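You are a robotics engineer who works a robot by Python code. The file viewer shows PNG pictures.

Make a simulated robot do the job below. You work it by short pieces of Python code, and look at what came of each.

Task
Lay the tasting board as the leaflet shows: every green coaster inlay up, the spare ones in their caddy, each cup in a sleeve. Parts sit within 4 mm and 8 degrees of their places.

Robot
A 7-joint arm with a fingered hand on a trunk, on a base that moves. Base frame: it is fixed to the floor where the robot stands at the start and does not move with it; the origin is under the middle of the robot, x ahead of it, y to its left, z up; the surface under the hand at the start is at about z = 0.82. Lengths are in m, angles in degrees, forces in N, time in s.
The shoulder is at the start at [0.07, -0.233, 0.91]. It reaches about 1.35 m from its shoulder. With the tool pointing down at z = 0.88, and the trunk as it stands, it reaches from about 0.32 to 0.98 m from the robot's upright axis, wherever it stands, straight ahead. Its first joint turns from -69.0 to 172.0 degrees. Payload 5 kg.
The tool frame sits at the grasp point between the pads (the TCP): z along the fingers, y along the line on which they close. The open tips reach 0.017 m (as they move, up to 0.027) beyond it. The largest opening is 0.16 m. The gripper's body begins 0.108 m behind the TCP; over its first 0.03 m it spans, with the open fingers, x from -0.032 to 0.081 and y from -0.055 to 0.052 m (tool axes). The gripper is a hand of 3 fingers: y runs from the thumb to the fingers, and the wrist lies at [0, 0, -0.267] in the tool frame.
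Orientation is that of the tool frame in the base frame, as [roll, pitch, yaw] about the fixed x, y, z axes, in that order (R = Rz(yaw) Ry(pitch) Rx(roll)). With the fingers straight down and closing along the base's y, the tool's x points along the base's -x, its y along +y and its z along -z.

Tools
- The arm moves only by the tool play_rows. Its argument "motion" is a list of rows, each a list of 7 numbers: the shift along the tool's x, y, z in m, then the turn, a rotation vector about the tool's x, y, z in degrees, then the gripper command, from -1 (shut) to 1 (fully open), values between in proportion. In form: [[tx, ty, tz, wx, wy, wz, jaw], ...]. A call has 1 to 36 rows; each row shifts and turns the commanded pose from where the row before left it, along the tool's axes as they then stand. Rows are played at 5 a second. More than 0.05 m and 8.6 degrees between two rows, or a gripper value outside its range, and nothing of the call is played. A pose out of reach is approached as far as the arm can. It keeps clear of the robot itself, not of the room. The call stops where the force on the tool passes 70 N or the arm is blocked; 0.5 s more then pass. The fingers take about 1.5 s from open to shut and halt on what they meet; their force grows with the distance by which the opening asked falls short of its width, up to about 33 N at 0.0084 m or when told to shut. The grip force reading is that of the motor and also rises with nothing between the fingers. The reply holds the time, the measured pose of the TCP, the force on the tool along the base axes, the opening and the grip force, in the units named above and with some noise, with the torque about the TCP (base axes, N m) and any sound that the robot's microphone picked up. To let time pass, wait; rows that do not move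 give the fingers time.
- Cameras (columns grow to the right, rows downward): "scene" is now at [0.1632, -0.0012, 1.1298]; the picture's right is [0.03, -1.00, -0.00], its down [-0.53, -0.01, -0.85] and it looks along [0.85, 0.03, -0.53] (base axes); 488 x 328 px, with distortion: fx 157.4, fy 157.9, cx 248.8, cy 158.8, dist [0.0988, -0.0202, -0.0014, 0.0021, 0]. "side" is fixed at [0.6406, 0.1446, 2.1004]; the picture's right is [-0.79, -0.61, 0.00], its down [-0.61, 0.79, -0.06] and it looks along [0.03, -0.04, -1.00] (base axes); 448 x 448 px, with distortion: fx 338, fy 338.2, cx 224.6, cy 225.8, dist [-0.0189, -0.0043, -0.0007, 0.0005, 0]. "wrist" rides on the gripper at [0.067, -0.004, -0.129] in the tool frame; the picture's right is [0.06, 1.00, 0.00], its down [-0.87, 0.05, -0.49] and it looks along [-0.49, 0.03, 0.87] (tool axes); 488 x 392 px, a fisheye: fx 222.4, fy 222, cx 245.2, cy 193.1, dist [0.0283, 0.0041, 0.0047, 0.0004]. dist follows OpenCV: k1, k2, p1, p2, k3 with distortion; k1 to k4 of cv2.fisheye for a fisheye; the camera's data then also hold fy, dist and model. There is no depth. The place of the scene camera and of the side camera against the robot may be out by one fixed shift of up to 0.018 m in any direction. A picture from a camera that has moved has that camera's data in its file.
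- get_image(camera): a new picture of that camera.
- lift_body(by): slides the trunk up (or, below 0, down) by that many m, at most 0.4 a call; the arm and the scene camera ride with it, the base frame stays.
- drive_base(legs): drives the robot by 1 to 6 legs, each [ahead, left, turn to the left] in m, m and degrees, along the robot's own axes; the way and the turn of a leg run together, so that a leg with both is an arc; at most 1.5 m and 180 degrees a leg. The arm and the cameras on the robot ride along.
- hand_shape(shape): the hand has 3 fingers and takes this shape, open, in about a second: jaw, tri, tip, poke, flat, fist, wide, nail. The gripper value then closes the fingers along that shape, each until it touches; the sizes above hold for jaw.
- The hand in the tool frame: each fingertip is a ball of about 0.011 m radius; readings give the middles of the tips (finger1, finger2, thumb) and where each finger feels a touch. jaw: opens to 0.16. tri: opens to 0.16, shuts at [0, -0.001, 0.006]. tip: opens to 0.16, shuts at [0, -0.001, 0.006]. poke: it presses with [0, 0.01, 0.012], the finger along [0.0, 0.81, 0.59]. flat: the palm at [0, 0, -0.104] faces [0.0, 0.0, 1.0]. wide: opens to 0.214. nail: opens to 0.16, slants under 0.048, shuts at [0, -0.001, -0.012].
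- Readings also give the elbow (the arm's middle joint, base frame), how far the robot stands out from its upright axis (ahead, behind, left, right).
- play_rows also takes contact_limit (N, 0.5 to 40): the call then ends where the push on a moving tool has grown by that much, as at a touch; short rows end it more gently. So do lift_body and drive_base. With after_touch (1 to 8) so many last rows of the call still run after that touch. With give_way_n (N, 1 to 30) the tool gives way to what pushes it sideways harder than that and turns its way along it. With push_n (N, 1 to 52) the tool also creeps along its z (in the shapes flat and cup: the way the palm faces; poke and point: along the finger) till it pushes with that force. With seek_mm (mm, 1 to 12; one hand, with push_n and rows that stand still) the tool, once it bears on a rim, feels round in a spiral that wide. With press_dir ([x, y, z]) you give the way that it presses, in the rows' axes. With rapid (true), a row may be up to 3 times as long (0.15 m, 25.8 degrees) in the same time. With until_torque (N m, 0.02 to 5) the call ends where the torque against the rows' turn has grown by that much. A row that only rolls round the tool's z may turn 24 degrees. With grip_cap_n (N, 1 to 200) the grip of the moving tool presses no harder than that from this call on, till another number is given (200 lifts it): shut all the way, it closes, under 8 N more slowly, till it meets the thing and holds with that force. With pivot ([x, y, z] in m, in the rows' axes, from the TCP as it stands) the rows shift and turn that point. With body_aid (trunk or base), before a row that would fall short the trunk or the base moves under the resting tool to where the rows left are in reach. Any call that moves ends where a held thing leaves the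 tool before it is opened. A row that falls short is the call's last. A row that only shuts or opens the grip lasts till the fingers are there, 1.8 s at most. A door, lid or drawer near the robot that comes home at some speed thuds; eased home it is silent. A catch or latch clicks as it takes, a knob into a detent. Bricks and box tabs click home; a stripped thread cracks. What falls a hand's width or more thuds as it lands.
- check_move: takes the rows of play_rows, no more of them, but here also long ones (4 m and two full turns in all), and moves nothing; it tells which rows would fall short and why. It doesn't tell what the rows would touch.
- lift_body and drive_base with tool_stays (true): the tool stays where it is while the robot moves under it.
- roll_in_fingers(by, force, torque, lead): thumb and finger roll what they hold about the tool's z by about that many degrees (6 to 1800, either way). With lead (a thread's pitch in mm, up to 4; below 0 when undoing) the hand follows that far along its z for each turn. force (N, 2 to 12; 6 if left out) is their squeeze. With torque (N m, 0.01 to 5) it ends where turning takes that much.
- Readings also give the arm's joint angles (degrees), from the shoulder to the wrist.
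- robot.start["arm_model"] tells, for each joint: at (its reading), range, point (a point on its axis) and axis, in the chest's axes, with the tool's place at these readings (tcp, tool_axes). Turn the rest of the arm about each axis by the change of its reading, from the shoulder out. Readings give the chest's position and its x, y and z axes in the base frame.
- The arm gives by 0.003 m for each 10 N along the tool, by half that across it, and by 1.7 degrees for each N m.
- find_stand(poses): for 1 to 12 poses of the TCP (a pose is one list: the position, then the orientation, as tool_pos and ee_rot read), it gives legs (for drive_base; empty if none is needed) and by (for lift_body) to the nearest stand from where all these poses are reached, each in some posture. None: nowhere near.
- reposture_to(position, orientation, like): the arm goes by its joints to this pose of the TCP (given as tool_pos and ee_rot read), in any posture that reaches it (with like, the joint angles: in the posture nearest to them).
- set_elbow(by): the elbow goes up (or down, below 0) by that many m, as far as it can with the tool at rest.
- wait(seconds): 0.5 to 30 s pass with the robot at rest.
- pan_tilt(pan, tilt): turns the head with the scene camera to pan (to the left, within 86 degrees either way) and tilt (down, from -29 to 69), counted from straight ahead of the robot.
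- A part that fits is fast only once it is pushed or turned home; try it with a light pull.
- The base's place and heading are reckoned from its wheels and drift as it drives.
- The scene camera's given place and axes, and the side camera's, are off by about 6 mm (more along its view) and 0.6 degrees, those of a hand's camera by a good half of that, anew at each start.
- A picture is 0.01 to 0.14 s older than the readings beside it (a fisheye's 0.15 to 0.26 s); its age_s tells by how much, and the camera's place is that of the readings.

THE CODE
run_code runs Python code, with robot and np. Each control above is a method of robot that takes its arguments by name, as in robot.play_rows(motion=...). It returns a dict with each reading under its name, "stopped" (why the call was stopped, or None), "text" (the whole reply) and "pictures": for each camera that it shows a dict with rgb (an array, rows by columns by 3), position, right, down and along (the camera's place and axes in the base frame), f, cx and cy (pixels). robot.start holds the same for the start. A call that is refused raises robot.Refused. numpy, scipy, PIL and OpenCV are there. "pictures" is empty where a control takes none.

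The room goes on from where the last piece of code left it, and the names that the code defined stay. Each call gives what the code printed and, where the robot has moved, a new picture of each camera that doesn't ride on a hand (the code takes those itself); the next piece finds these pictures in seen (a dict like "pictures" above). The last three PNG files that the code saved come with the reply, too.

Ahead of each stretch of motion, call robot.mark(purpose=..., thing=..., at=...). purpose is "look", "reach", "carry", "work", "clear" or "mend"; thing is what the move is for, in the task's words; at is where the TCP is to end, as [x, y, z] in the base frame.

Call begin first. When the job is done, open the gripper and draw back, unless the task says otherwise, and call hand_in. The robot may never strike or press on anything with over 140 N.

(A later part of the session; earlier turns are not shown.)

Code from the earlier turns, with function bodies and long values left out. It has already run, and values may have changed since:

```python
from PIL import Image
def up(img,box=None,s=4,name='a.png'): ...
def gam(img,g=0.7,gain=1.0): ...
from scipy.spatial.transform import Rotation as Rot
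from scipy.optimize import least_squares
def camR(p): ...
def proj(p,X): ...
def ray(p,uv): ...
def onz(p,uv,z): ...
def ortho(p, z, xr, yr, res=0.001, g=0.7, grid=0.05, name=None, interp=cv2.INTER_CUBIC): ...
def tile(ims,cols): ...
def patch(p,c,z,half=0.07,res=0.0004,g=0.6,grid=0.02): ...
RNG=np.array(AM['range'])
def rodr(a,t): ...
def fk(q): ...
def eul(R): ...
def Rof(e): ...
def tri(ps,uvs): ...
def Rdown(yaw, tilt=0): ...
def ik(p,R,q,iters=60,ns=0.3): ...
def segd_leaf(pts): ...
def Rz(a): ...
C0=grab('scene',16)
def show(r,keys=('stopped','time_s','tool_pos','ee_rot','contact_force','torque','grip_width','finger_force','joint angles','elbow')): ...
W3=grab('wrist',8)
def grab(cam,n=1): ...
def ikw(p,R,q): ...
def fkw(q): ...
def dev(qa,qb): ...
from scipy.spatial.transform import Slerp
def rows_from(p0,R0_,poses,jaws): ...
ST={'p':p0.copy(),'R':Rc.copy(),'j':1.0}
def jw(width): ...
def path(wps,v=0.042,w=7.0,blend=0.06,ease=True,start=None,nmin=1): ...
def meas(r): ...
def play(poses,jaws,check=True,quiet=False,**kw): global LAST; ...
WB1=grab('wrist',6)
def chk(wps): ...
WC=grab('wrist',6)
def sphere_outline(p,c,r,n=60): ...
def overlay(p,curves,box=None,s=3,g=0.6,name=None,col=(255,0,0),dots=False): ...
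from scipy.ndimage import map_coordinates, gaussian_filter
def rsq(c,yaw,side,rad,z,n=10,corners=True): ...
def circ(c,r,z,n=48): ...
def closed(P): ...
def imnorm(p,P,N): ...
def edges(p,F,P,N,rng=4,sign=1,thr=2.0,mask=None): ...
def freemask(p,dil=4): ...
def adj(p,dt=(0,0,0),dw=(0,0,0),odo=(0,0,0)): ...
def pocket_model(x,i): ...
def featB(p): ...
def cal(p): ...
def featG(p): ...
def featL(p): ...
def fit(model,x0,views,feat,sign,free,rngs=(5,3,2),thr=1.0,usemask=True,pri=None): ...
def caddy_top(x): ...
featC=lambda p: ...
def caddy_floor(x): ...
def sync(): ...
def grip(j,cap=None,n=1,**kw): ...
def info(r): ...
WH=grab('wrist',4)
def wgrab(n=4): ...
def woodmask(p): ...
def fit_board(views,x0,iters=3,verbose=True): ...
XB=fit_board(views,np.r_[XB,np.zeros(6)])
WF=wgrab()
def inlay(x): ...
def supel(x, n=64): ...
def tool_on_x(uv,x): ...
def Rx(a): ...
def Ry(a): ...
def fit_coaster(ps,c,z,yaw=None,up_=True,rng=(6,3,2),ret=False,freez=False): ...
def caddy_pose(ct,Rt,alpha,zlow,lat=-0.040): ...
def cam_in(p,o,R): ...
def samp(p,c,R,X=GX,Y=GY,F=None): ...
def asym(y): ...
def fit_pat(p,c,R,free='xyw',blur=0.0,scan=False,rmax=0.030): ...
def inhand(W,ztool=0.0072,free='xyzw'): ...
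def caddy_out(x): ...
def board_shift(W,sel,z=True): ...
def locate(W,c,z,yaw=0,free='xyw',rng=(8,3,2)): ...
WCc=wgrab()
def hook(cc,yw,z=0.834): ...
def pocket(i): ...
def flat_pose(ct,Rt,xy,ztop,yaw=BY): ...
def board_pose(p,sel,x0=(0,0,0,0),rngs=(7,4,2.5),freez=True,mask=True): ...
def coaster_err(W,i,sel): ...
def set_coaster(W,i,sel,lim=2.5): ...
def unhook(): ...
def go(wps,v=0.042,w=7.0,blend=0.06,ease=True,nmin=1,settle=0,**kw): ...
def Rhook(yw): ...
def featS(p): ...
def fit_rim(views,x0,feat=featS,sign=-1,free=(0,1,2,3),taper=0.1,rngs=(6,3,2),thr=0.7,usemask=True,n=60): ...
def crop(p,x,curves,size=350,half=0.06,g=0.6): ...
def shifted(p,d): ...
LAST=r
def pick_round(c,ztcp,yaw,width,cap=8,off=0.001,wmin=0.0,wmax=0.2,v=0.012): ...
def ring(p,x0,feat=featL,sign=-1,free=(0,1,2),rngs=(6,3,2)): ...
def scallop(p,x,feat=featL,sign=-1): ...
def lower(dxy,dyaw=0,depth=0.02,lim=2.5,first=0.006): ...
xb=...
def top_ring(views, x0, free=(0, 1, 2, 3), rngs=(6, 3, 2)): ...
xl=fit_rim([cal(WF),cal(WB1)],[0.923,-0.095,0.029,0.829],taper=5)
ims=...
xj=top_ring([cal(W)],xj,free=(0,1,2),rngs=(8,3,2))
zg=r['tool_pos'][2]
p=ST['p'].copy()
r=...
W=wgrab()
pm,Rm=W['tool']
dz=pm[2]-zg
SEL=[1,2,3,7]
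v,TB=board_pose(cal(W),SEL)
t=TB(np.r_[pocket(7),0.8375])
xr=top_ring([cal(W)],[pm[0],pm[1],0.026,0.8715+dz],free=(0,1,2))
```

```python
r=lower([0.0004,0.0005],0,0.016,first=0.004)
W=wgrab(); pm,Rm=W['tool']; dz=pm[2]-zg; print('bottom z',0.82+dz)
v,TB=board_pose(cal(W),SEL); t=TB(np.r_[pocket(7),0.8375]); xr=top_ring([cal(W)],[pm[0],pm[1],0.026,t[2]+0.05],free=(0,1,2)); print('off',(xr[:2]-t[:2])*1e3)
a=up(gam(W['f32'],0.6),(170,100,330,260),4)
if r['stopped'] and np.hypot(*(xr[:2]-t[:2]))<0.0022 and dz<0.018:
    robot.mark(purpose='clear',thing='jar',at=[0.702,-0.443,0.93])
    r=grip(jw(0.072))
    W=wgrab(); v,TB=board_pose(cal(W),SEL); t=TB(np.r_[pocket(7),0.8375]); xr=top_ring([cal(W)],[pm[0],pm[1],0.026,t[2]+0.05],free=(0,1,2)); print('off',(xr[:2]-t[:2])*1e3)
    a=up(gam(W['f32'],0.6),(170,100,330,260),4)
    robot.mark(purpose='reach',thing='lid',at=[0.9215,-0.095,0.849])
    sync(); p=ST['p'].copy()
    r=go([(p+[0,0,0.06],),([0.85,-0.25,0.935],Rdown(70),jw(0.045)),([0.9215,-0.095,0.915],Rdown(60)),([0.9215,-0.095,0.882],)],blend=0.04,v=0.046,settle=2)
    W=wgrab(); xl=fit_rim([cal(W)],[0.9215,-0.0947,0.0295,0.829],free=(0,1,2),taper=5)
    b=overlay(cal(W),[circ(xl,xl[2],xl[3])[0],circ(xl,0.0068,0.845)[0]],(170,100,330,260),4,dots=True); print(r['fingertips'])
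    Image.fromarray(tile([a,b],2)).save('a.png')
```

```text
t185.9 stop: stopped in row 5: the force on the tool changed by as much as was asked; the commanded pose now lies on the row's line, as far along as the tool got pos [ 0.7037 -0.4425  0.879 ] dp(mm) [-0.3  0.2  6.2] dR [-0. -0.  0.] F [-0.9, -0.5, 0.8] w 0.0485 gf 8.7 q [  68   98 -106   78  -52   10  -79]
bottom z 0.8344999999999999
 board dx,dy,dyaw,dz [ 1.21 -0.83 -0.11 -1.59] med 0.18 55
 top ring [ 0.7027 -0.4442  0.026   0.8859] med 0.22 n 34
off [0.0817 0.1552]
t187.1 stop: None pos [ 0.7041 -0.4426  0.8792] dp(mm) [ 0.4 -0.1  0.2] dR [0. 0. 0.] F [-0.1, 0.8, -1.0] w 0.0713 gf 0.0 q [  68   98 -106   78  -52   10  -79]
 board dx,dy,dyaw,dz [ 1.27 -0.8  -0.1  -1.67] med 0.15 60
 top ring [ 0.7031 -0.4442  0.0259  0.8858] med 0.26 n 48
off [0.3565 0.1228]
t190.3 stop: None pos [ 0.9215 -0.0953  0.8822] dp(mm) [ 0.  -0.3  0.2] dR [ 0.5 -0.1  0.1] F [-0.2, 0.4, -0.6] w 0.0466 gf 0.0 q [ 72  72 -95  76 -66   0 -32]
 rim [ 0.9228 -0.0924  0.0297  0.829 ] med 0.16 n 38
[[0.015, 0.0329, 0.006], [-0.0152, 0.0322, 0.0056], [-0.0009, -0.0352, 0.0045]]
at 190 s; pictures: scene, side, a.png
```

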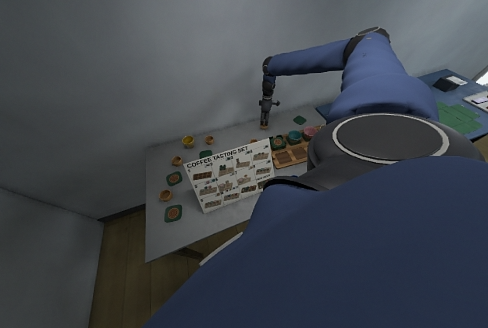

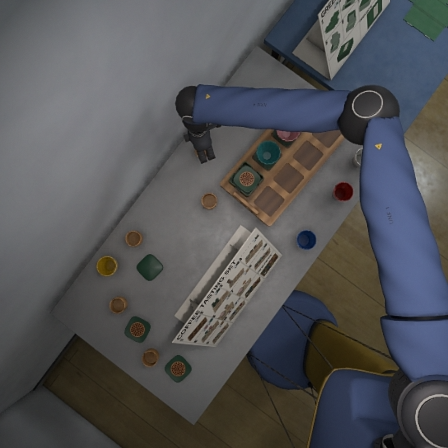

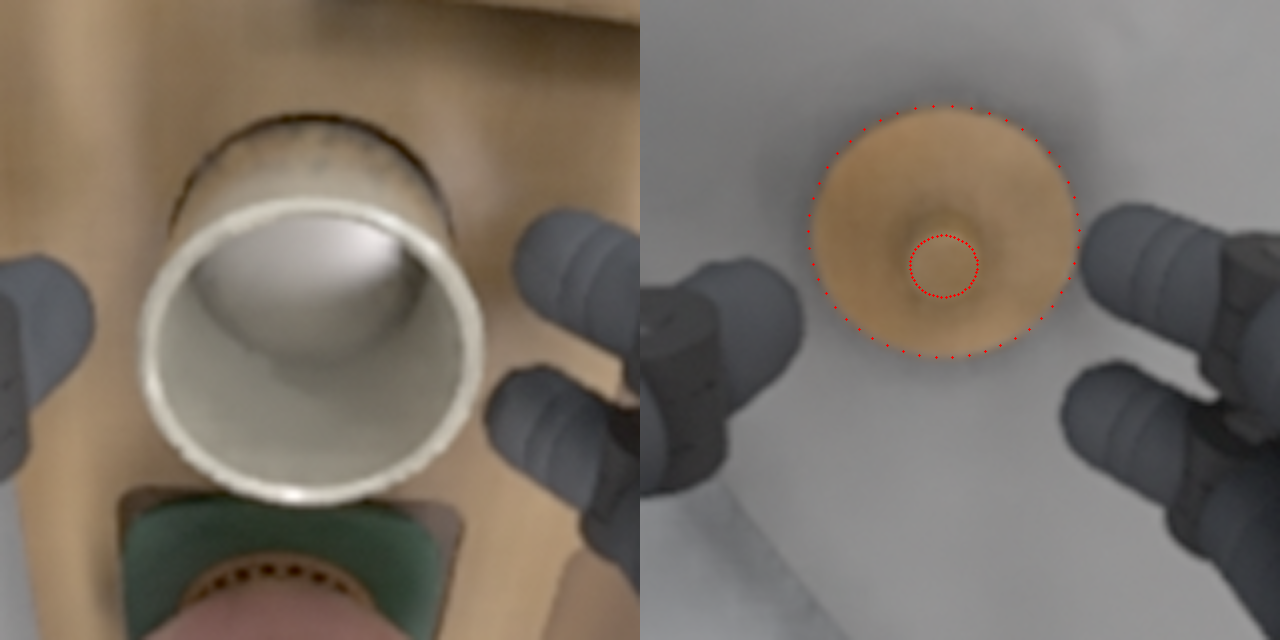

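```python
xl2=fit_rim([cal(W),cal(WB1),cal(WH),cal(WF)],[0.922,-0.0935,0.029,0.829],taper=0.0,rngs=(4,2,2))
r=pick_round([0.9224,-0.0930],0.8385,60,0.076,cap=6,off=0.001,wmin=0.045,wmax=0.06); zg=r['tool_pos'][2]
robot.mark(purpose='carry',thing='lid',at=[*pocket(7),0.9])
r=go([(ST['p']+[0,0,0.02],)],v=0.01); print(r.get('touch'))
W=wgrab(); up(gam(W['f32'],0.6),(170,100,330,260),5,'a.png');
```

```text
rim [ 0.9217 -0.0935  0.0295  0.8305] med 0.61 n 96
t191.8 stop: None pos [ 0.9236 -0.0941  0.8385] dp(mm) [ 0.3 -0.6  0. ] dR [-0.   0.4  0.1] F [0.0, 0.5, -0.4] w 0.0754 gf 0.0 q [ 68  70 -95  72 -63   0 -32]
t193.3 stop: None pos [ 0.9238 -0.0942  0.839 ] dp(mm) [ 0.5 -0.7  0.5] dR [-0.1  0.3  0.1] F [0.3, -0.1, 0.9] w 0.0501 gf 6.6 q [ 68  70 -95  72 -63   0 -32]
  [[0.0148, 0.036, 0.0058], [-0.015, 0.036, 0.007], [-0.0001, -0.0368, 0.0041]] [[0.0117, 0.0275, 0.0079], [-0.0101, 0.0268, 0.0084], [0.0013, -0.0269, 0.0084]] [-0.01, -0.23, 0.41]
t194.7 stop: stopped in row 5: the held thing left the tool; the commanded pose is now the measured one pos [ 0.9231 -0.0925  0.8525] dp(mm) [-0.2  1.  -6. ] dR [-0.   0.4  0.1] F [0.3, 0.6, 0.5] w 0.028 gf 0.0 q [ 69  70 -95  74 -64   0 -32]
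None
at 195 s; pictures: scene, side, a.png
```

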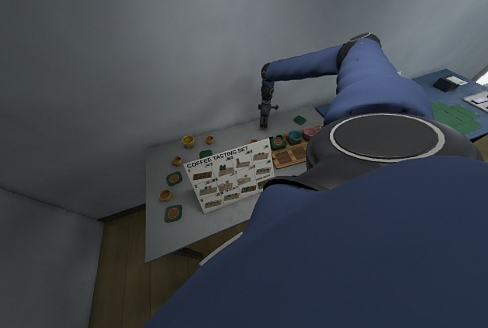

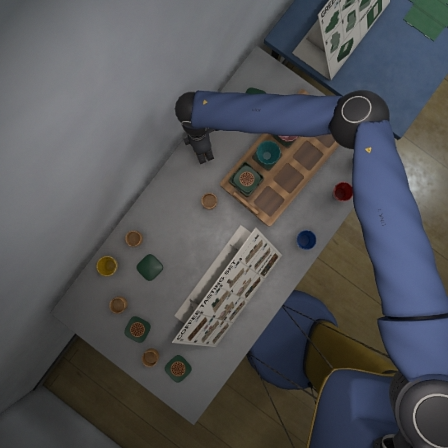

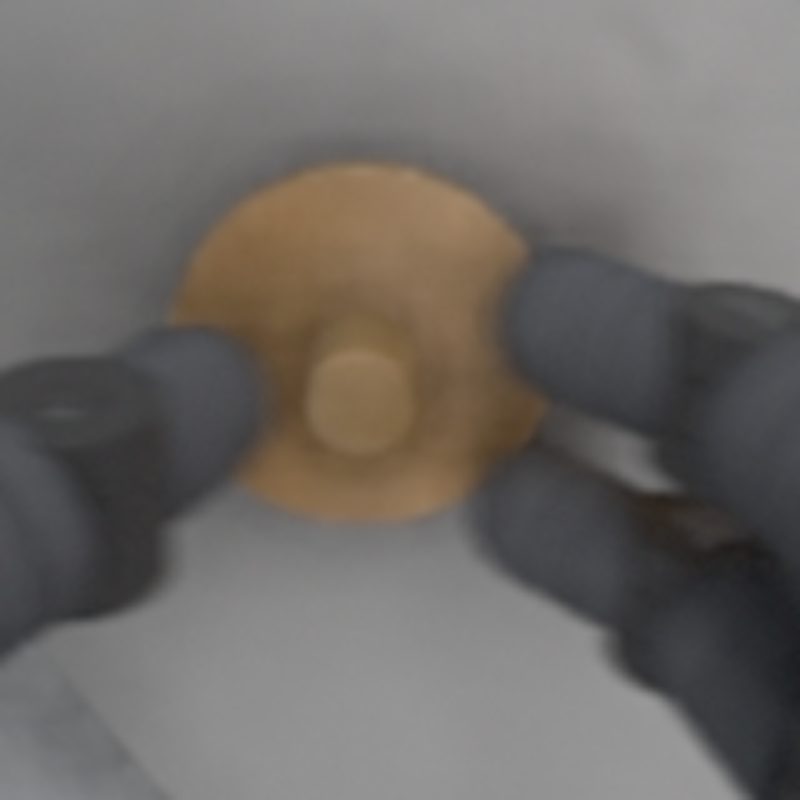

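```python
robot.mark(purpose='mend',thing='lid',at=[0.923,-0.093,0.849])
sync()
r=play([(ST['p'],ST['R'])]*2,[jw(0.03)]*2,check=False); print(r['fingertips'],r.get('touch'))
W=wgrab(6); xl=fit_rim([cal(W)],[0.9228,-0.0924,0.0295,0.8305],free=(0,1,2),taper=5)
xk=ring(cal(W),[xl[0],xl[1],0.0068,0.845],feat=featL,sign=-1,rngs=(4,2,2))
overlay(cal(W),[circ(xl,xl[2],xl[3])[0],circ(xk,xk[2],xk[3])[0]],(170,100,330,260),5,name='a.png',dots=True);
```

```text
t196.2 stop: None pos [ 0.9235 -0.0927  0.8525] dp(mm) [ 0.4 -0.2  0. ] dR [0. 0. 0.] F [0.7, 0.6, 0.0] w 0.029 gf 0.1 q [ 69  70 -95  73 -64   0 -32]
[[0.0147, 0.0257, 0.0068], [-0.0147, 0.0259, 0.0073], [-0.0003, -0.0274, 0.0054]] None
 rim [ 0.9218 -0.0911  0.0295  0.8305] med 0.10 n 20
 ring [ 0.9221 -0.0903  0.0078  0.845 ] (0.2, 40)
at 196 s; pictures: scene, side, a.png
```

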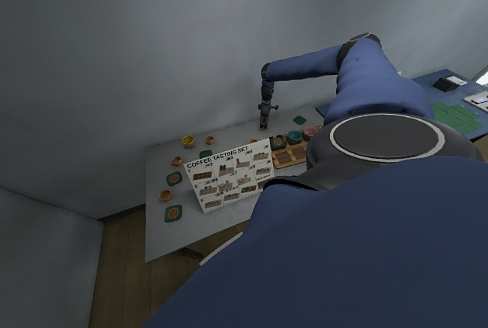

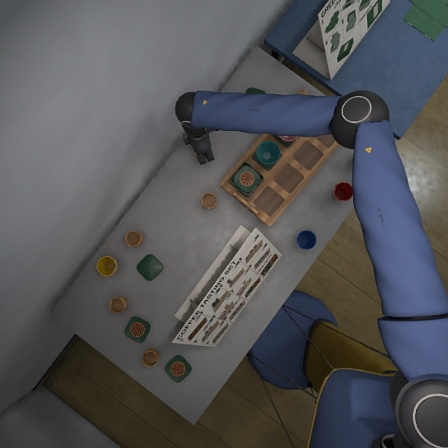

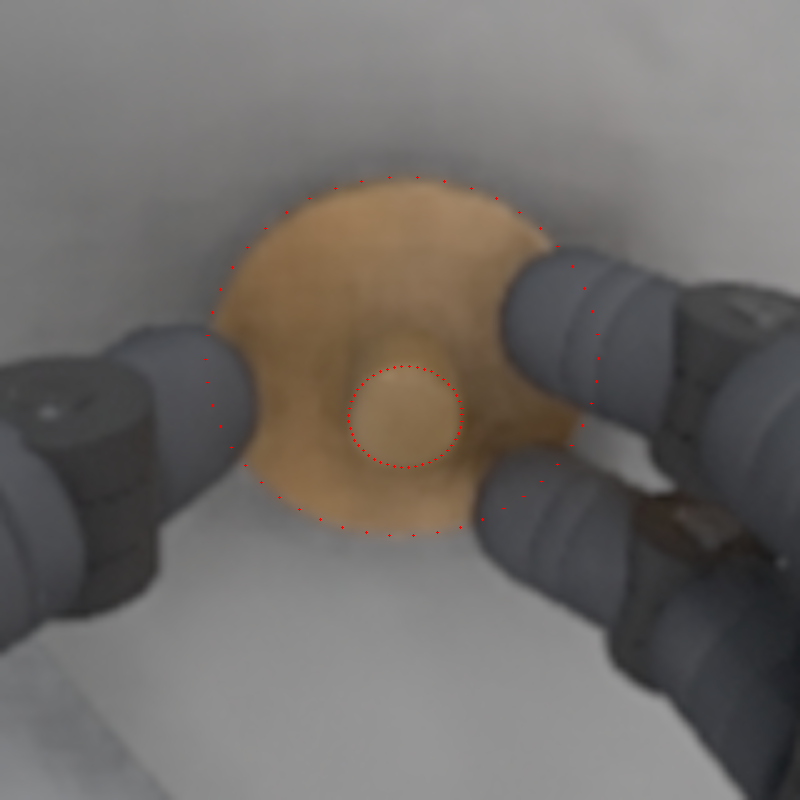

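```python
sync(); t=np.array([0.9218,-0.091])-Rz(60)[:2,:2]@[0,0.0045]
r=go([([t[0],t[1],0.8498],Rdown(60),jw(0.022))],nmin=3,ease=False,settle=1); print(r.get('touch'))
r=grip(-1,3.5,n=7); print(r['fingertips'],r.get('touch'),r.get('mean force')); zg=r['tool_pos'][2]
if r['finger_force']>1.5:
    robot.mark(purpose='carry',thing='lid',at=[*pocket(7),0.91])
    r=go([(ST['p']+[0,0,0.025],)],v=0.01,settle=2); print(r['fingertips'],r.get('touch'))
W=wgrab(); up(gam(W['f32'],0.6),(170,100,330,260),5,'a.png');
```

```text
t197.5 stop: None pos [ 0.9252 -0.0934  0.8502] dp(mm) [-0.5 -0.1  0.4] dR [-0.1 -0.3  0.1] F [0.5, -0.3, 1.7] w 0.0223 gf 0.0 q [ 69  70 -95  73 -64   0 -32]
[[0.0162, 0.0183, 0.0175], [-0.0155, 0.0185, 0.0184], None]
t199.5 stop: None pos [ 0.9253 -0.0934  0.8504] dp(mm) [-0.4 -0.1  0.6] dR [-0.2 -0.3  0.1] F [2.4, -0.6, 2.0] w 0.0127 gf 3.3 q [ 69  70 -95  73 -64  -1 -32]
[[0.0153, 0.0145, 0.0066], [-0.0149, 0.0143, 0.0051], [-0.0006, -0.0194, 0.0049]] [[0.0089, 0.0101, 0.0081], [-0.009, 0.0104, 0.0088], [0.0028, -0.0211, 0.019]] [0.46, -0.28, 2.15]
t200.5 stop: stopped in row 3: the held thing left the tool; the commanded pose is now the measured one pos [ 0.9252 -0.0935  0.8529] dp(mm) [ -0.5  -0.3 -21.9] dR [-0.1 -0.3  0.1] F [-0.9, 0.1, 1.3] w 0.0009 gf 3.6 q [ 69  70 -95  74 -64  -1 -32]
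[[0.0154, 0.011, 0.0065], [-0.0154, 0.0114, 0.0068], [0.0001, -0.0145, 0.0047]] [[0.007, 0.0077, 0.0073], [-0.0069, 0.0069, 0.0066], [0.0015, -0.0045, 0.0062]]
at 200 s; pictures: scene, side, a.png
```

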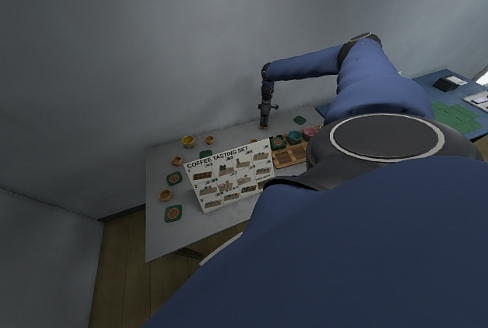

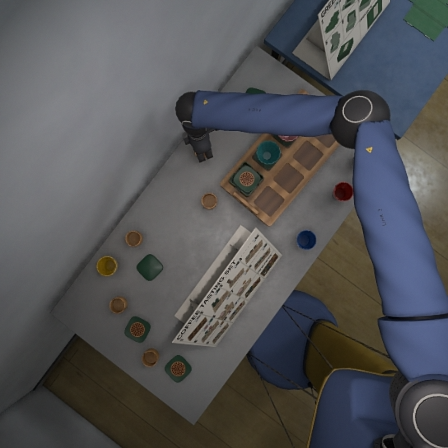

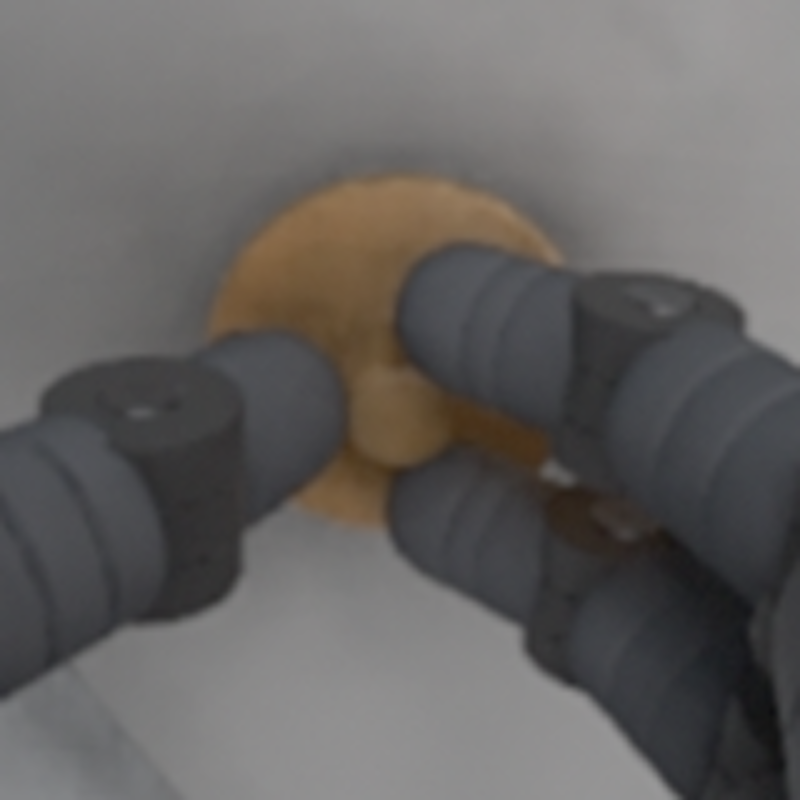

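```python
robot.mark(purpose='mend',thing='lid',at=[0.925,-0.0935,0.851])
sync(); p=ST['p'].copy(); R=ST['R']
r=play([(p,R),(p,R),(p-[0,0,0.0018],R),(p-[0,0,0.0018],R)],[jw(0.007)]*4,check=False); print(r['fingertips'],r.get('touch'))
r=grip(-1,4,n=6); print(r['fingertips'],r.get('touch'),r.get('mean force')); zg=r['tool_pos'][2]
WL0=wgrab()
robot.mark(purpose='carry',thing='lid',at=[*pocket(7),0.91])
r=go([(ST['p']+[0,0,0.025],)],v=0.01,settle=2); print(r['fingertips'],r.get('touch'))
W=wgrab(); Image.fromarray(tile([up(gam(w['f32'],0.6),(170,100,330,260),4) for w in(WL0,W)],2)).save('a.png')
```

```text
t201.6 stop: None pos [ 0.9258 -0.0934  0.8511] dp(mm) [0.6 0.1 0. ] dR [0. 0. 0.] F [-0.9, -0.5, 0.9] w 0.0074 gf 0.1 q [ 69  70 -95  74 -64   0 -32]
[[0.0156, 0.013, 0.006], [-0.0147, 0.0136, 0.0062], [0.0001, -0.0145, 0.0047]] None
t203.1 stop: None pos [ 0.9258 -0.0934  0.8513] dp(mm) [0.6 0.1 0.2] dR [0. 0. 0.] F [-0.6, -0.2, 0.2] w 0.0008 gf 3.5 q [ 69  70 -95  74 -64   0 -32]
[[0.0143, 0.0123, 0.0069], [-0.0145, 0.0106, 0.0072], [0.0003, -0.0137, 0.004]] [[0.007, 0.0075, 0.0065], [-0.007, 0.0079, 0.0068], [0.0014, -0.0027, 0.0054]] [0.28, -0.27, 0.43]
t204.5 stop: None pos [ 0.9255 -0.0932  0.8762] dp(mm) [0.3 0.3 0.1] dR [ 0.  0. -0.] F [-0.3, 0.2, -1.0] w 0.0008 gf 3.6 q [ 70  72 -94  75 -66  -1 -32]
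[[0.0143, 0.0123, 0.0069], [-0.0145, 0.0106, 0.0072], [-0.0003, -0.0116, 0.0053]] [[0.0067, 0.0086, 0.0071], [-0.0073, 0.0079, 0.0064], [0.0009, -0.0022, 0.0054]]
at 205 s; pictures: scene, side, a.png
```

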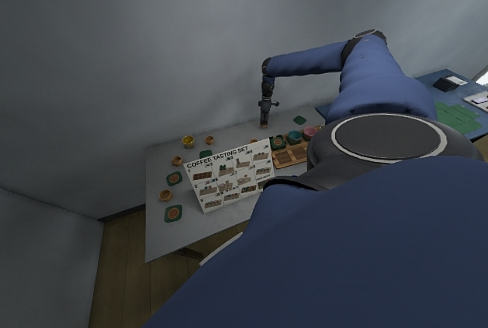

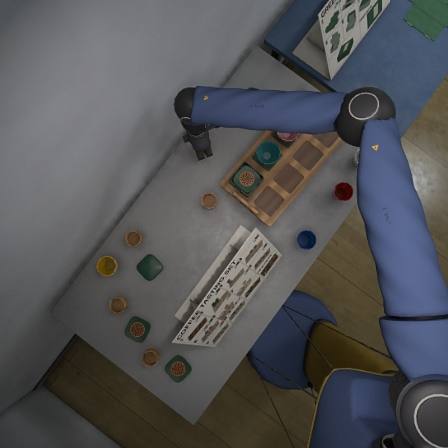

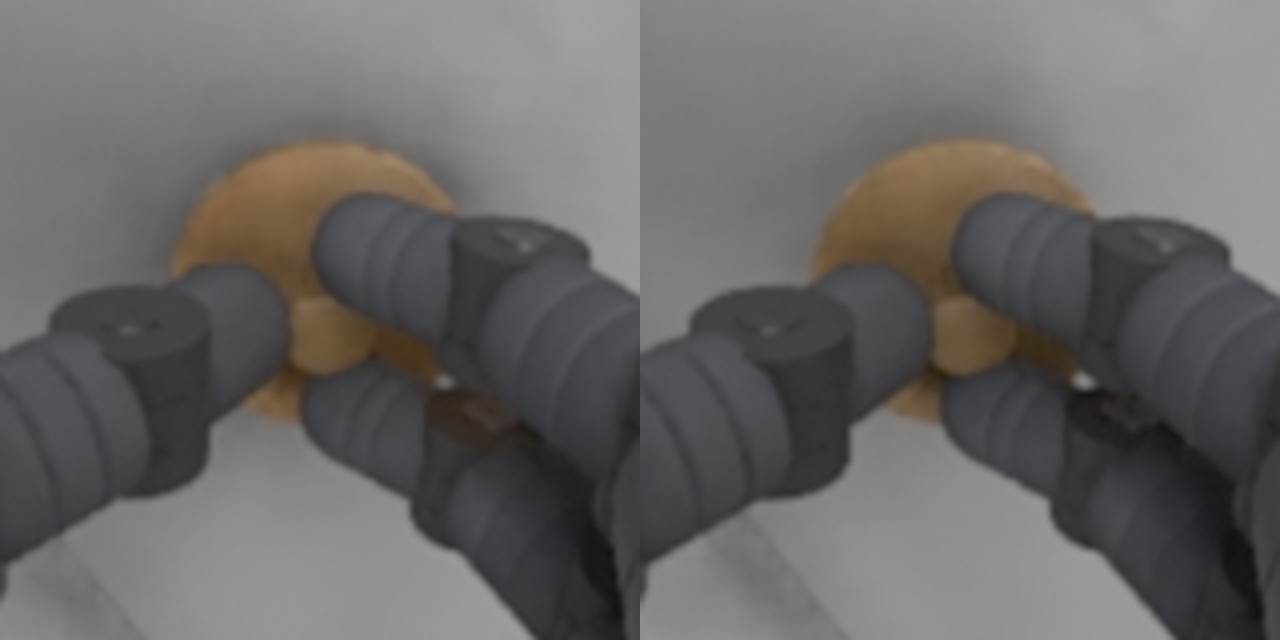

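```python
sync(); p=ST['p'].copy(); JAR=pocket(7)+[0.0016,-0.0006]; t=np.r_[JAR-Rz(60)[:2,:2]@[0,0.0047],0.929]
r=go([(p+[-0.01,-0.015,0.06],),(t+[0.02,0.02,0.028],),(t,)],v=0.04,blend=0.04,settle=2); print(r.get('touch'))
W=wgrab(6); pm,Rm=W['tool']; dz=pm[2]-zg
SEL=[1,2,3]; v,TB=board_pose(cal(W),SEL); t=TB(np.r_[pocket(7),0.8375])+[0.0003,0.0001,0]
c=pm+Rm@[0,0.0047,0.0208]; print('lid by tips',c,'off',(c[:2]-t[:2])*1e3)
x0=fit_rim([cal(WL0)],[*(WL0['tool'][0]+WL0['tool'][1]@[0,0.0047,0])[:2],0.0295,0.8305],free=(0,1),taper=5); lt=WL0['tool'][1].T@(np.r_[x0[:2],0.8305]-WL0['tool'][0]); print('lid in tool',lt)
overlay(cal(W),[circ(c,0.0295,c[2])[0],circ(t,0.0275,t[2]+0.05)[0],circ(t,0.0275,t[2])[0]]+[TB(pocket_model(XB,i)[0]) for i in SEL],(130,40,430,270),4.5,name='a.png',dots=True);
```

```text
t208.0 stop: None pos [ 0.7067 -0.4477  0.9302] dp(mm) [-0.7 -1.3  1.2] dR [ 0.  0. -0.] F [-0.6, 0.1, 0.1] w 0.0008 gf 3.6 q [ 66 101 -99  80 -58   9 -54]
[[0.0066, 0.0078, 0.0063], [-0.0066, 0.0086, 0.0073], [0.0011, -0.0017, 0.0051]]
 board dx,dy,dyaw,dz [ 2.57 -2.98 -0.09 -1.31] med 0.12 54
lid by tips [ 0.7027 -0.4454  0.9094] off [-1.5923  0.9704]
 rim [ 0.9218 -0.0919  0.0295  0.8305] med 0.18 n 14
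lid in tool [0.0006 0.0043 0.0208]
at 208 s; pictures: scene, side, a.png
```

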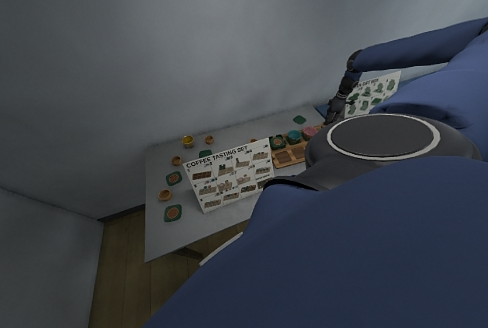

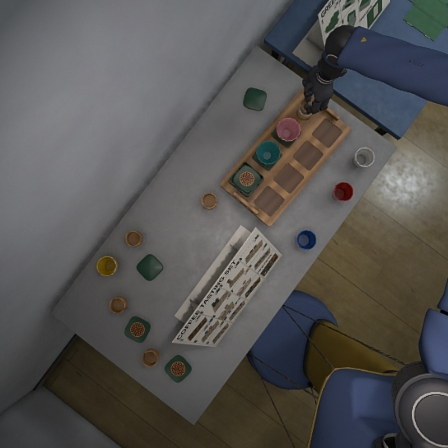

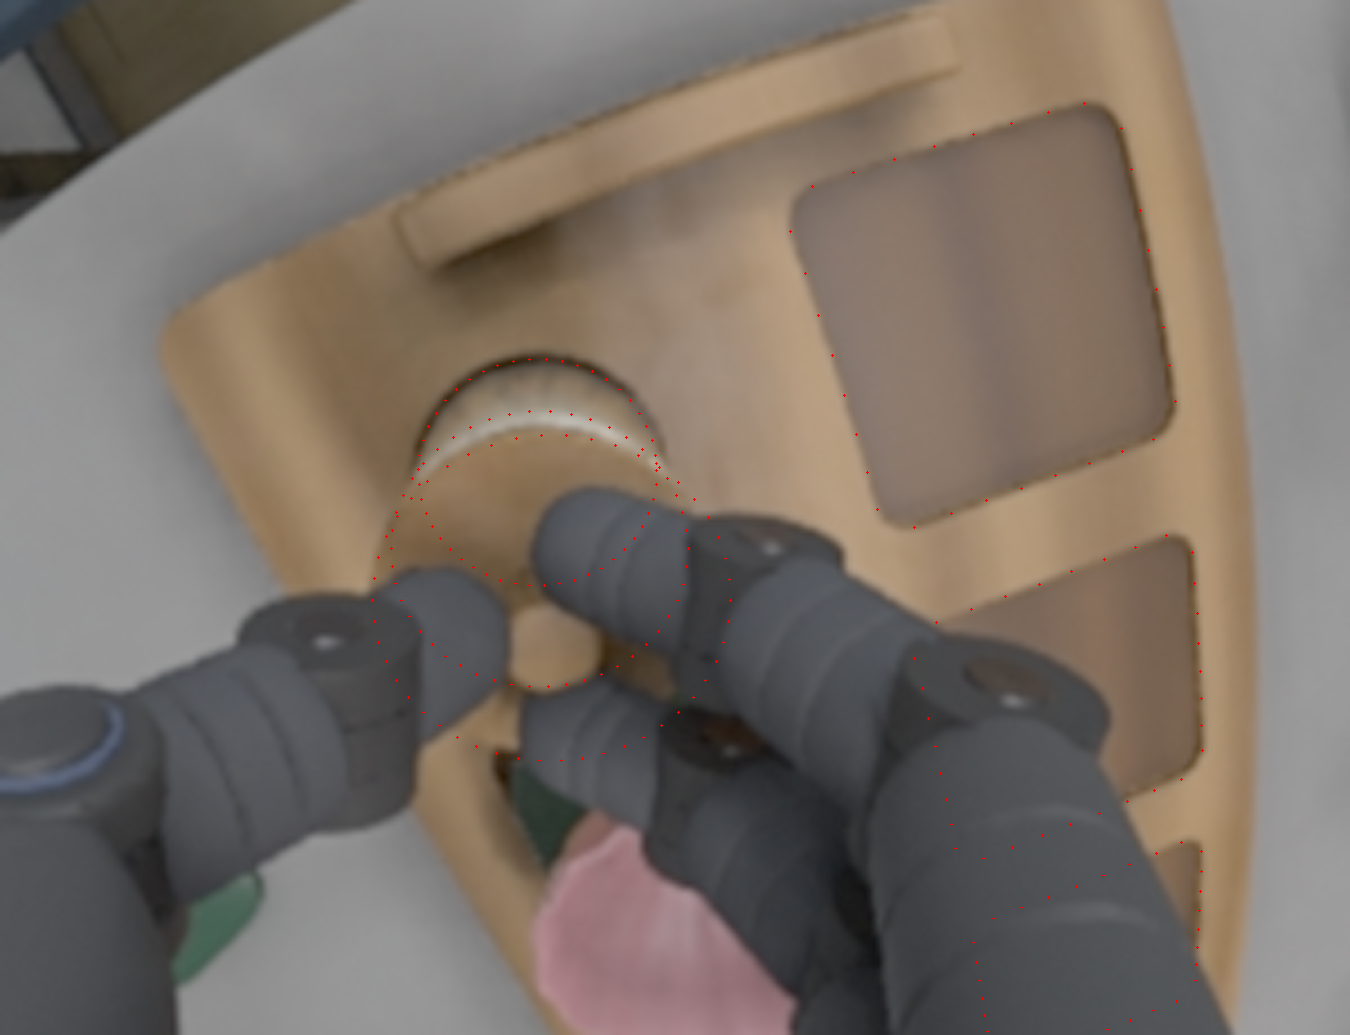

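```python
import inspect
robot.mark(purpose='carry',thing='lid',at=[0.7083,-0.4482,0.913])
r=lower([0.0016,-0.0005],0,0.024)
print(r['text'])
W=wgrab(); Image.fromarray(up(W['rgb'],2) if False else W['rgb']).resize((976,784),Image.LANCZOS).save('w.png')
```

```text
t209.8 stop: stopped in row 6: the force on the tool changed by as much as was asked; the commanded pose now lies on the row's line, as far along as the tool got pos [ 0.7092 -0.4481  0.9144] dp(mm) [0.9 0.1 8.2] dR [ 0.  0. -0.] F [0.1, 0.5, -0.1] w 0.0009 gf 4.0 q [  65  100 -100   79  -56   10  -54]
time_s: 209.8
tool_pos: [0.7092, -0.4481, 0.9144]
ee_rot: [-179.7, 0.0, -119.9]
contact_force: [0.1, 0.5, -0.1]
torque: [-0.01, 0.01, -0.01]
grip_width: 0.0009
finger_force: 4.0
shape: jaw
fingertips: [[0.0143, 0.0123, 0.0069], [-0.0155, 0.0123, 0.0071], [-0.0003, -0.0116, 0.0053]]
touch: [[0.0072, 0.0089, 0.0072], [-0.0067, 0.0086, 0.0066], [0.0018, -0.0031, 0.0074]]
joint angles: [65.3, 100.0, -100.1, 79.0, -56.2, 9.7, -53.7]
elbow: [0.3375, -0.3826, 1.505]
joints allow a turn about the tool's z of: [230.0, -120.0]
trunk travel left (down, up): [-0.876, 0.064]
robot x, y, heading: [-0.0033, 0.333, 24.4]
stands out: [0.39, 0.28, 0.28, 1.069]
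chest position: [0.0032, 0.3225, 1.4849]
chest axes: [[0.9091, 0.4166, -0.0011], [-0.4166, 0.9091, 0.0075], [0.0041, -0.0063, 1.0]]
head pan, tilt: [-45.0, 55.0]
stopped in row 6: the force on the tool changed by as much as was asked; the commanded pose now lies on the row's line, as far along as the tool got
at 210 s; pictures: scene, side, w.png
```

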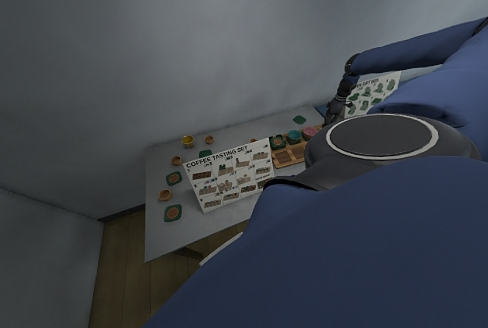

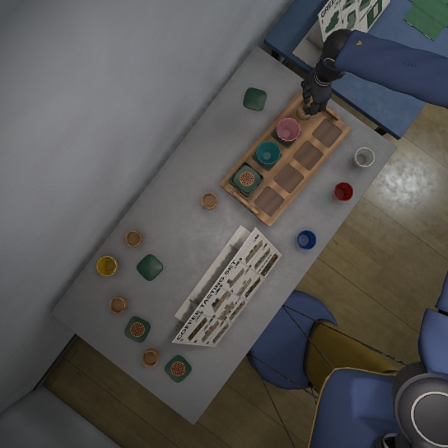

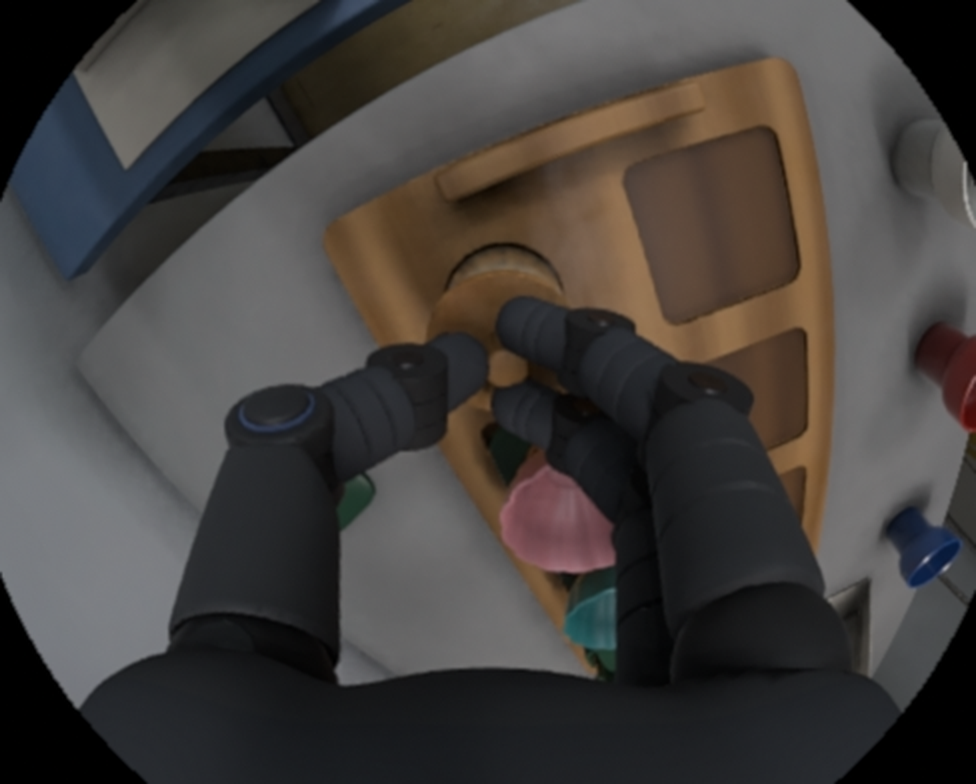

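```python
WL=W
Image.fromarray(gam(WL['rgb'])[100:230,190:320] if 'gam' in globals() else WL['rgb'][100:230,190:320]).resize((910,910),Image.LANCZOS).save('w.png')
```

```text
at 210 s; pictures: w.png
```

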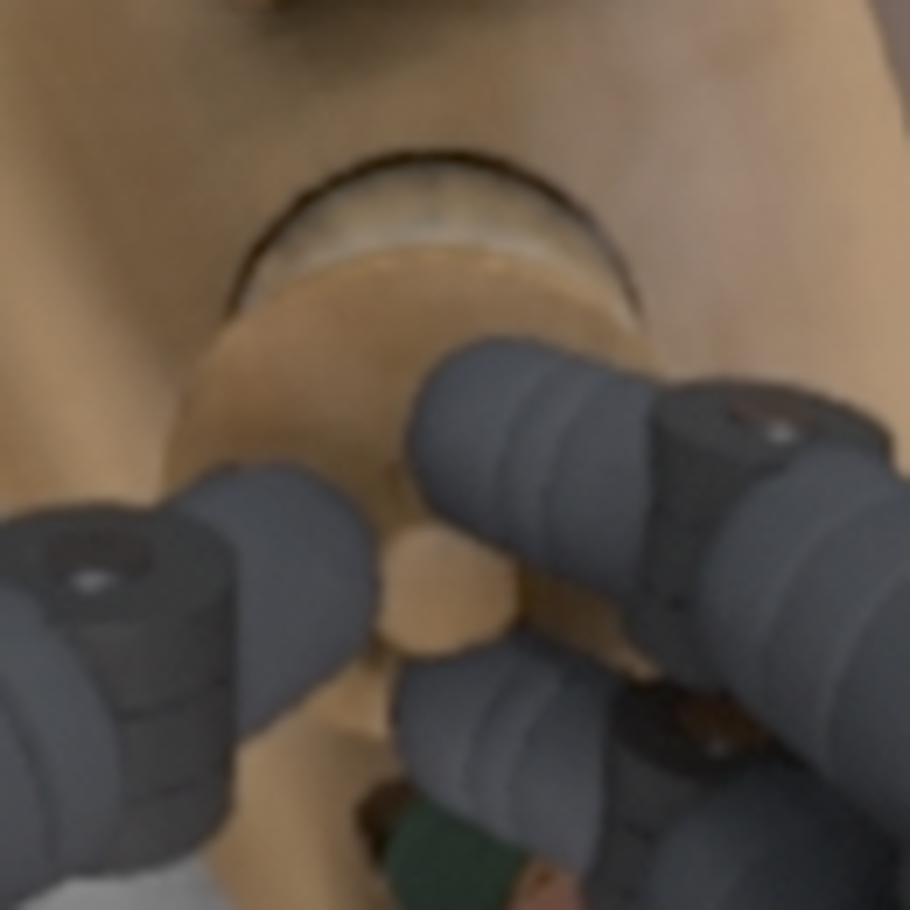

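```python
sync(); p=ST['p'].copy(); R=ST['R']
robot.mark(purpose='clear',thing='lid',at=list(np.round(p+[0,0,0.04],4)))
r=play([(p,R),(p,R),(p+[0,0,0.008],R),(p+[0,0,0.022],R),(p+[0,0,0.036],R),(p+[0,0,0.04],R),(p+[0,0,0.04],R)],[jw(0.02),jw(0.034),jw(0.044),jw(0.06),jw(0.075),jw(0.08),jw(0.08)],check=False)
W=wgrab(); WL2=W
Image.fromarray(gam(W['rgb'])[60:260,150:350]).resize((900,900),Image.LANCZOS).save('w.png')
```

```text
t212.5 stop: None pos [ 0.7079 -0.449   0.9559] dp(mm) [-1.3 -0.9  1.5] dR [0. 0. 0.] F [0.2, -0.4, -0.5] w 0.0789 gf 0.1 q [ 66 102 -95  81 -61   9 -55]
at 212 s; pictures: scene, side, w.png
```

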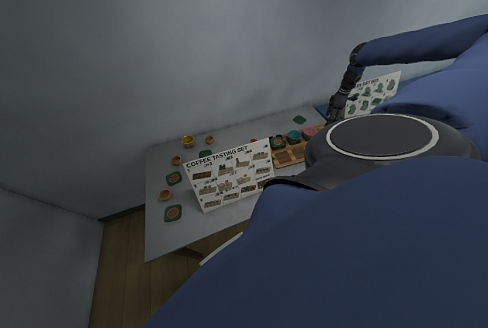

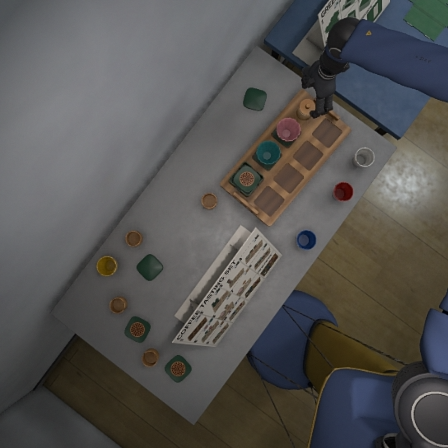

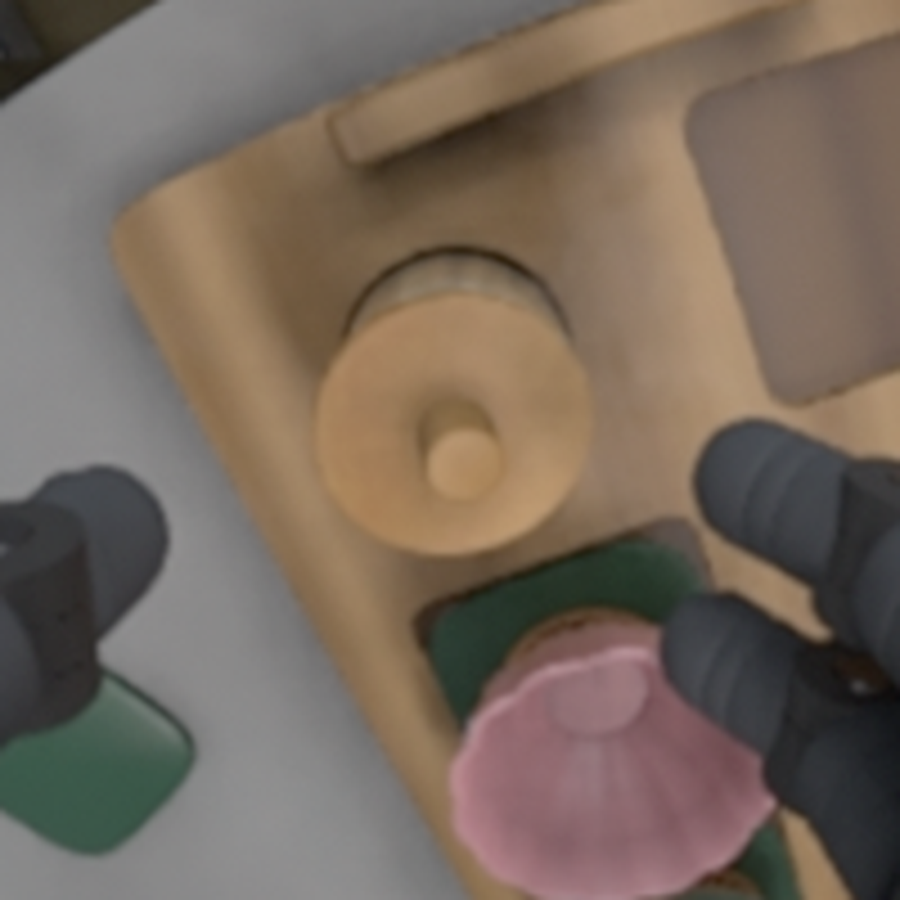

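```python
p=cal(WL2)
v,TB=board_pose(p,SEL); print(v)
cands=[k for k in globals() if k.isupper() or k[0] in 'xcl' and len(k)<6]; print(cands)
```

```text
board dx,dy,dyaw,dz [ 2.38 -2.64 -0.21  0.77] med 0.13 41
[ 2.3825 -2.6405 -0.2102  0.7726]
['cv2', 'P', 'S0', 'C0', 'W0', 'camR', 'cs', 'c', 'AM', 'PT', 'AX', 'RNG', 'T0', 'R0', 'U', 'R', 'MID', 'HALF', 'T', 'ch', 'W', 'C1', 'W1', 'C2', 'W2', 'W3', 'C3', 'C4', 'S1', 'LAST', 'CH', 'RB', 'ST', 'LOG', 'WB1', 'chk', 'WC', 'cur', 'circ', 'PN', 'x0', 'XB', 'CAL', 'cal', 'xc', 'xf', 'c1', 'WH', 'xh', 'WP', 'WF', 'xi', 'xs_', 'xi2', 'xs2', 'WN', 'xe', 'ct', 'CAD', 'BY', 'GX', 'GY', 'RM', 'xt', 'ctp', 'A', 'TPL', 'cc', 'CAD0', 'ct0', 'SEL', 'S', 'TB', 'B', 'xg', 'xd', 'WA', 'crop', 'SS', 'CC0', 'CC1', 'xp', 'WPK', 'WPG', 'xg_', 'xb', 'xr', 'lower', 'xj', 'xl', 'WJ', 'xl2', 'xk', 'WL0', 'JAR', 'lt', 'WL', 'WL2']
at 212 s; pictures: none, as the robot has not moved
```

```python
print(xl,xl2,xk,JAR,xj)
tgt=TB(np.r_[pocket(7),0.8375]); print('pocket in this view',tgt)
x1=ring(p,[tgt[0],tgt[1],0.0265,0.894],featL,-1,(0,1,2))
x2=ring(p,[tgt[0],tgt[1],0.0072,0.912],featL,-1,(0,1,2),rngs=(3,2))
x3=ring(p,[tgt[0],tgt[1],0.0265,0.894],featL,-1,(0,1,3))
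o=overlay(p,[circ(x1,x1[2],x1[3],60)[0],circ(x2,x2[2],x2[3],30)[0],circ(tgt,0.026,tgt[2],60)[0],circ(tgt,0.0265,0.894,60)[0]],(190,95,310,215),8,0.7,'w.png',dots=True)
```

```text
[ 0.9218 -0.0911  0.0295  0.8305] [ 0.9217 -0.0935  0.0295  0.8305] [ 0.9221 -0.0903  0.0078  0.845 ] [ 0.7033 -0.444 ] [0.7016 0.3186 0.026  0.8715]
pocket in this view [ 0.7035 -0.4462  0.8383]
 ring [ 0.7046 -0.4466  0.0277  0.894 ] (0.41, 40)
 ring [ 0.7033 -0.4461  0.0067  0.912 ] (0.21, 40)
 ring [ 0.7034 -0.4494  0.0265  0.9024] (0.41, 40)
at 212 s; pictures: w.png
```

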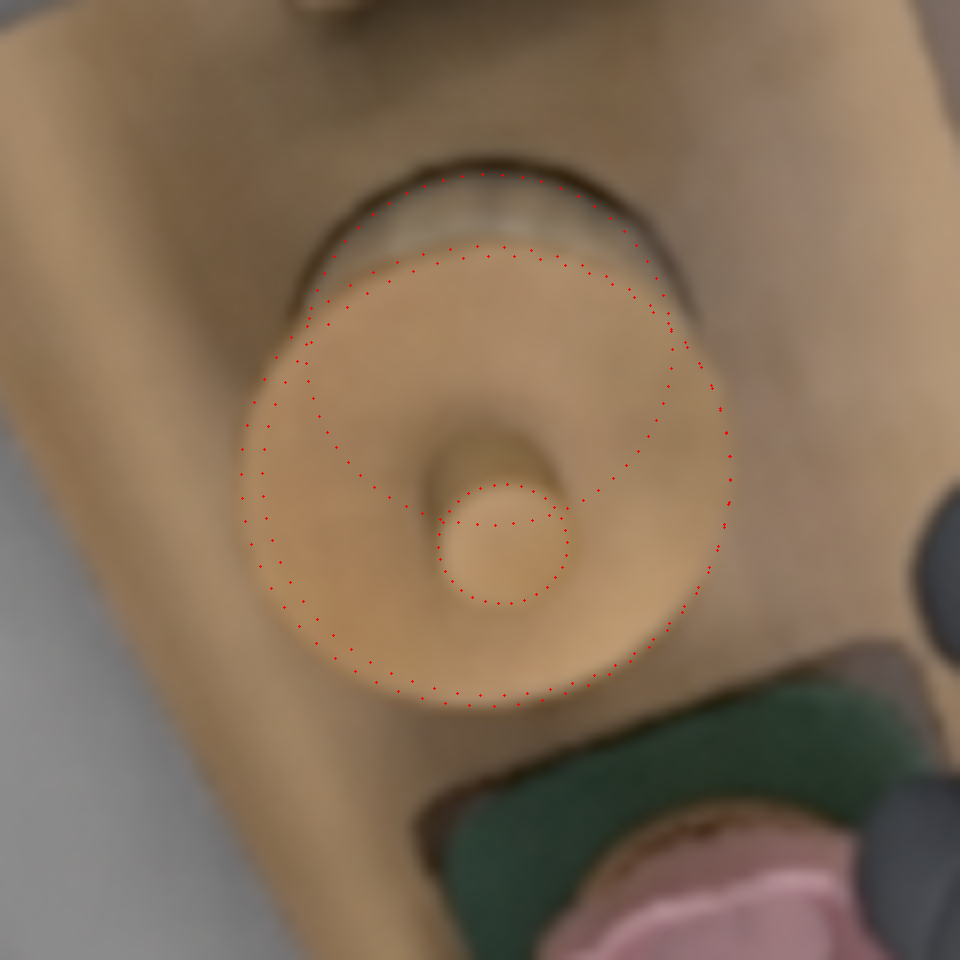

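```python
def Rhor(roll,yaw=0,pitch=0):
    # hand pointing +x (yaw), roll 0: camera down, fingers +y ; pitch>0: pointing down
    return Rz(yaw)@Ry(pitch)@Rx(roll)@Ry(-90)@Rdown(0)
print(np.round(Rhor(0),2),np.round(Rhor(90),2))
print(RNG)
q=np.array(LAST['joint angles'])
sync()
E=np.array([0.343,-0.17])
seq=[([0.885,-0.377,0.87],Rdown(21.6)),([0.80,-0.33,0.97],Rdown(15)),([0.45,-0.17,0.95],Rdown(0)),([E[0],E[1],0.84],Rdown(0))]
for p_,R_ in seq:
    q,err,pts=ikw(p_,R_,q); print(np.round(q),round(err,4),np.round(pts[3],2))
qe=q.copy()
for rl in (90,-90):
    q=qe.copy(); print('roll',rl)
    sl=Slerp([0,1],Rot.from_matrix(np.array([Rdown(0),Rhor(rl)])))
    for u in np.linspace(0,1,7)[1:]:
        q,err,pts=ikw(np.array([E[0],E[1],0.87])*(1-u)+u*np.array([0.28,-0.17,0.823]),sl(u).as_matrix(),q); print(np.round(q),round(err,4),np.round(pts[3],2))
    for a in (0,-rl):
        q,err,pts=ikw([0.31,-0.17,0.87],Rhor(a),q); print(' ',np.round(q),round(err,4),np.round(pts[3],2))
    chk(seq+[([0.28,-0.17,0.823],Rhor(rl)),([0.31,-0.17,0.823],),([0.31,-0.17,0.88],Rhor(0)),([0.31,-0.17,0.823],Rhor(-rl))])
S=grab('side',4)
o=ortho(S,0.82,(-0.2,1.05),(-0.75,0.5),0.0013,0.7,0.1,'a.png')
```

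```text
[[-0.  0.  1.]
 [ 0.  1.  0.]
 [-1.  0. -0.]] [[-0.  0.  1.]
 [ 1.  0.  0.]
 [-0.  1. -0.]]
[[ -66.  170.]
 [ -23.  147.]
 [-147.  147.]
 [   2.  144.]
 [ -84.   84.]
 [-115.  115.]
 [-172.  172.]]
[ 56.  77. -85.  50. -64.  12. -21.] 0.0 [ 0.5  -0.28  1.41]
[ 37.  93. -62.  79. -66.   7.  -2.] 0.0 [ 0.41 -0.35  1.5 ]
[ 17. 114. -78. 131. -29. -13.  37.] 0.0 [ 0.33 -0.35  1.68]
[ -5. 104. -80. 129.  -5. -25.  29.] 0.0 [ 0.4  -0.35  1.59]
roll 90
[-15. 104. -89. 128.  32. -16.  24.] 0.0 [ 0.41 -0.34  1.59]
[-21.  95. -96. 122.  60.  -9.  26.] 0.0 [ 0.39 -0.36  1.51]
[-34.  83. -89. 114.  81.  -3.  32.] 0.0 [ 0.34 -0.38  1.41]
[-60.  69. -55. 106.  84.   6.  39.] 0.0208 [ 0.2  -0.4   1.36]
[-66.  47. -29. 100.  79.  20.  48.] 0.045 [ 0.01 -0.36  1.3 ]
[-66.  11.   7.  98.  46.  43.  48.] 0.0277 [-0.24 -0.16  1.23]
  [-66.   5.  17. 106.  30.  41. -50.] 0.0565 [-0.27 -0.11  1.23]
  [ -66.   21.   -0.  104.   57.   35. -129.] 0.0815 [-0.18 -0.22  1.24]
would fall short: row 7, 8 (row 7: joint 1, 5 at its end (1 is at the shoulder); short by 0.011 m and 13.0 degrees; another posture of the arm reaches the last pose; with body_aid the robot looks for a place from which the rows are in reach)
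roll -90
[-13. 101. -84. 136.  20. -48.   1.] 0.0 [ 0.41 -0.35  1.56]
[-30.  83. -81. 134.  80. -55. -63.] 0.0 [ 0.35 -0.37  1.4 ]
[ -66.   59.  -34.  129.   84.  -35. -100.] 0.0186 [ 0.1  -0.39  1.34]
[ -66.   43.  -25.  119.   79.  -12. -113.] 0.0667 [-0.02 -0.34  1.29]
[ -66.   29.  -13.  108.   68.   13. -120.] 0.0812 [-0.13 -0.27  1.26]
[ -66.   19.   -3.   96.   60.   38. -126.] 0.0212 [-0.2  -0.21  1.24]
  [-63.  -9.  35. 106.  -0.  43. -63.] 0.0 [-0.31  0.01  1.21]
  [-51. -20.  58. 106. -32.  41.  14.] 0.0 [-0.28  0.13  1.13]
would fall short: row 5, 7, 8 (row 5: joint 5 at its end (1 is at the shoulder); short by 0.044 m and 81.0 degrees; another posture of the arm reaches the last pose; with body_aid the robot looks for a place from which the rows are in reach)
at 212 s; pictures: scene, side, a.png
```

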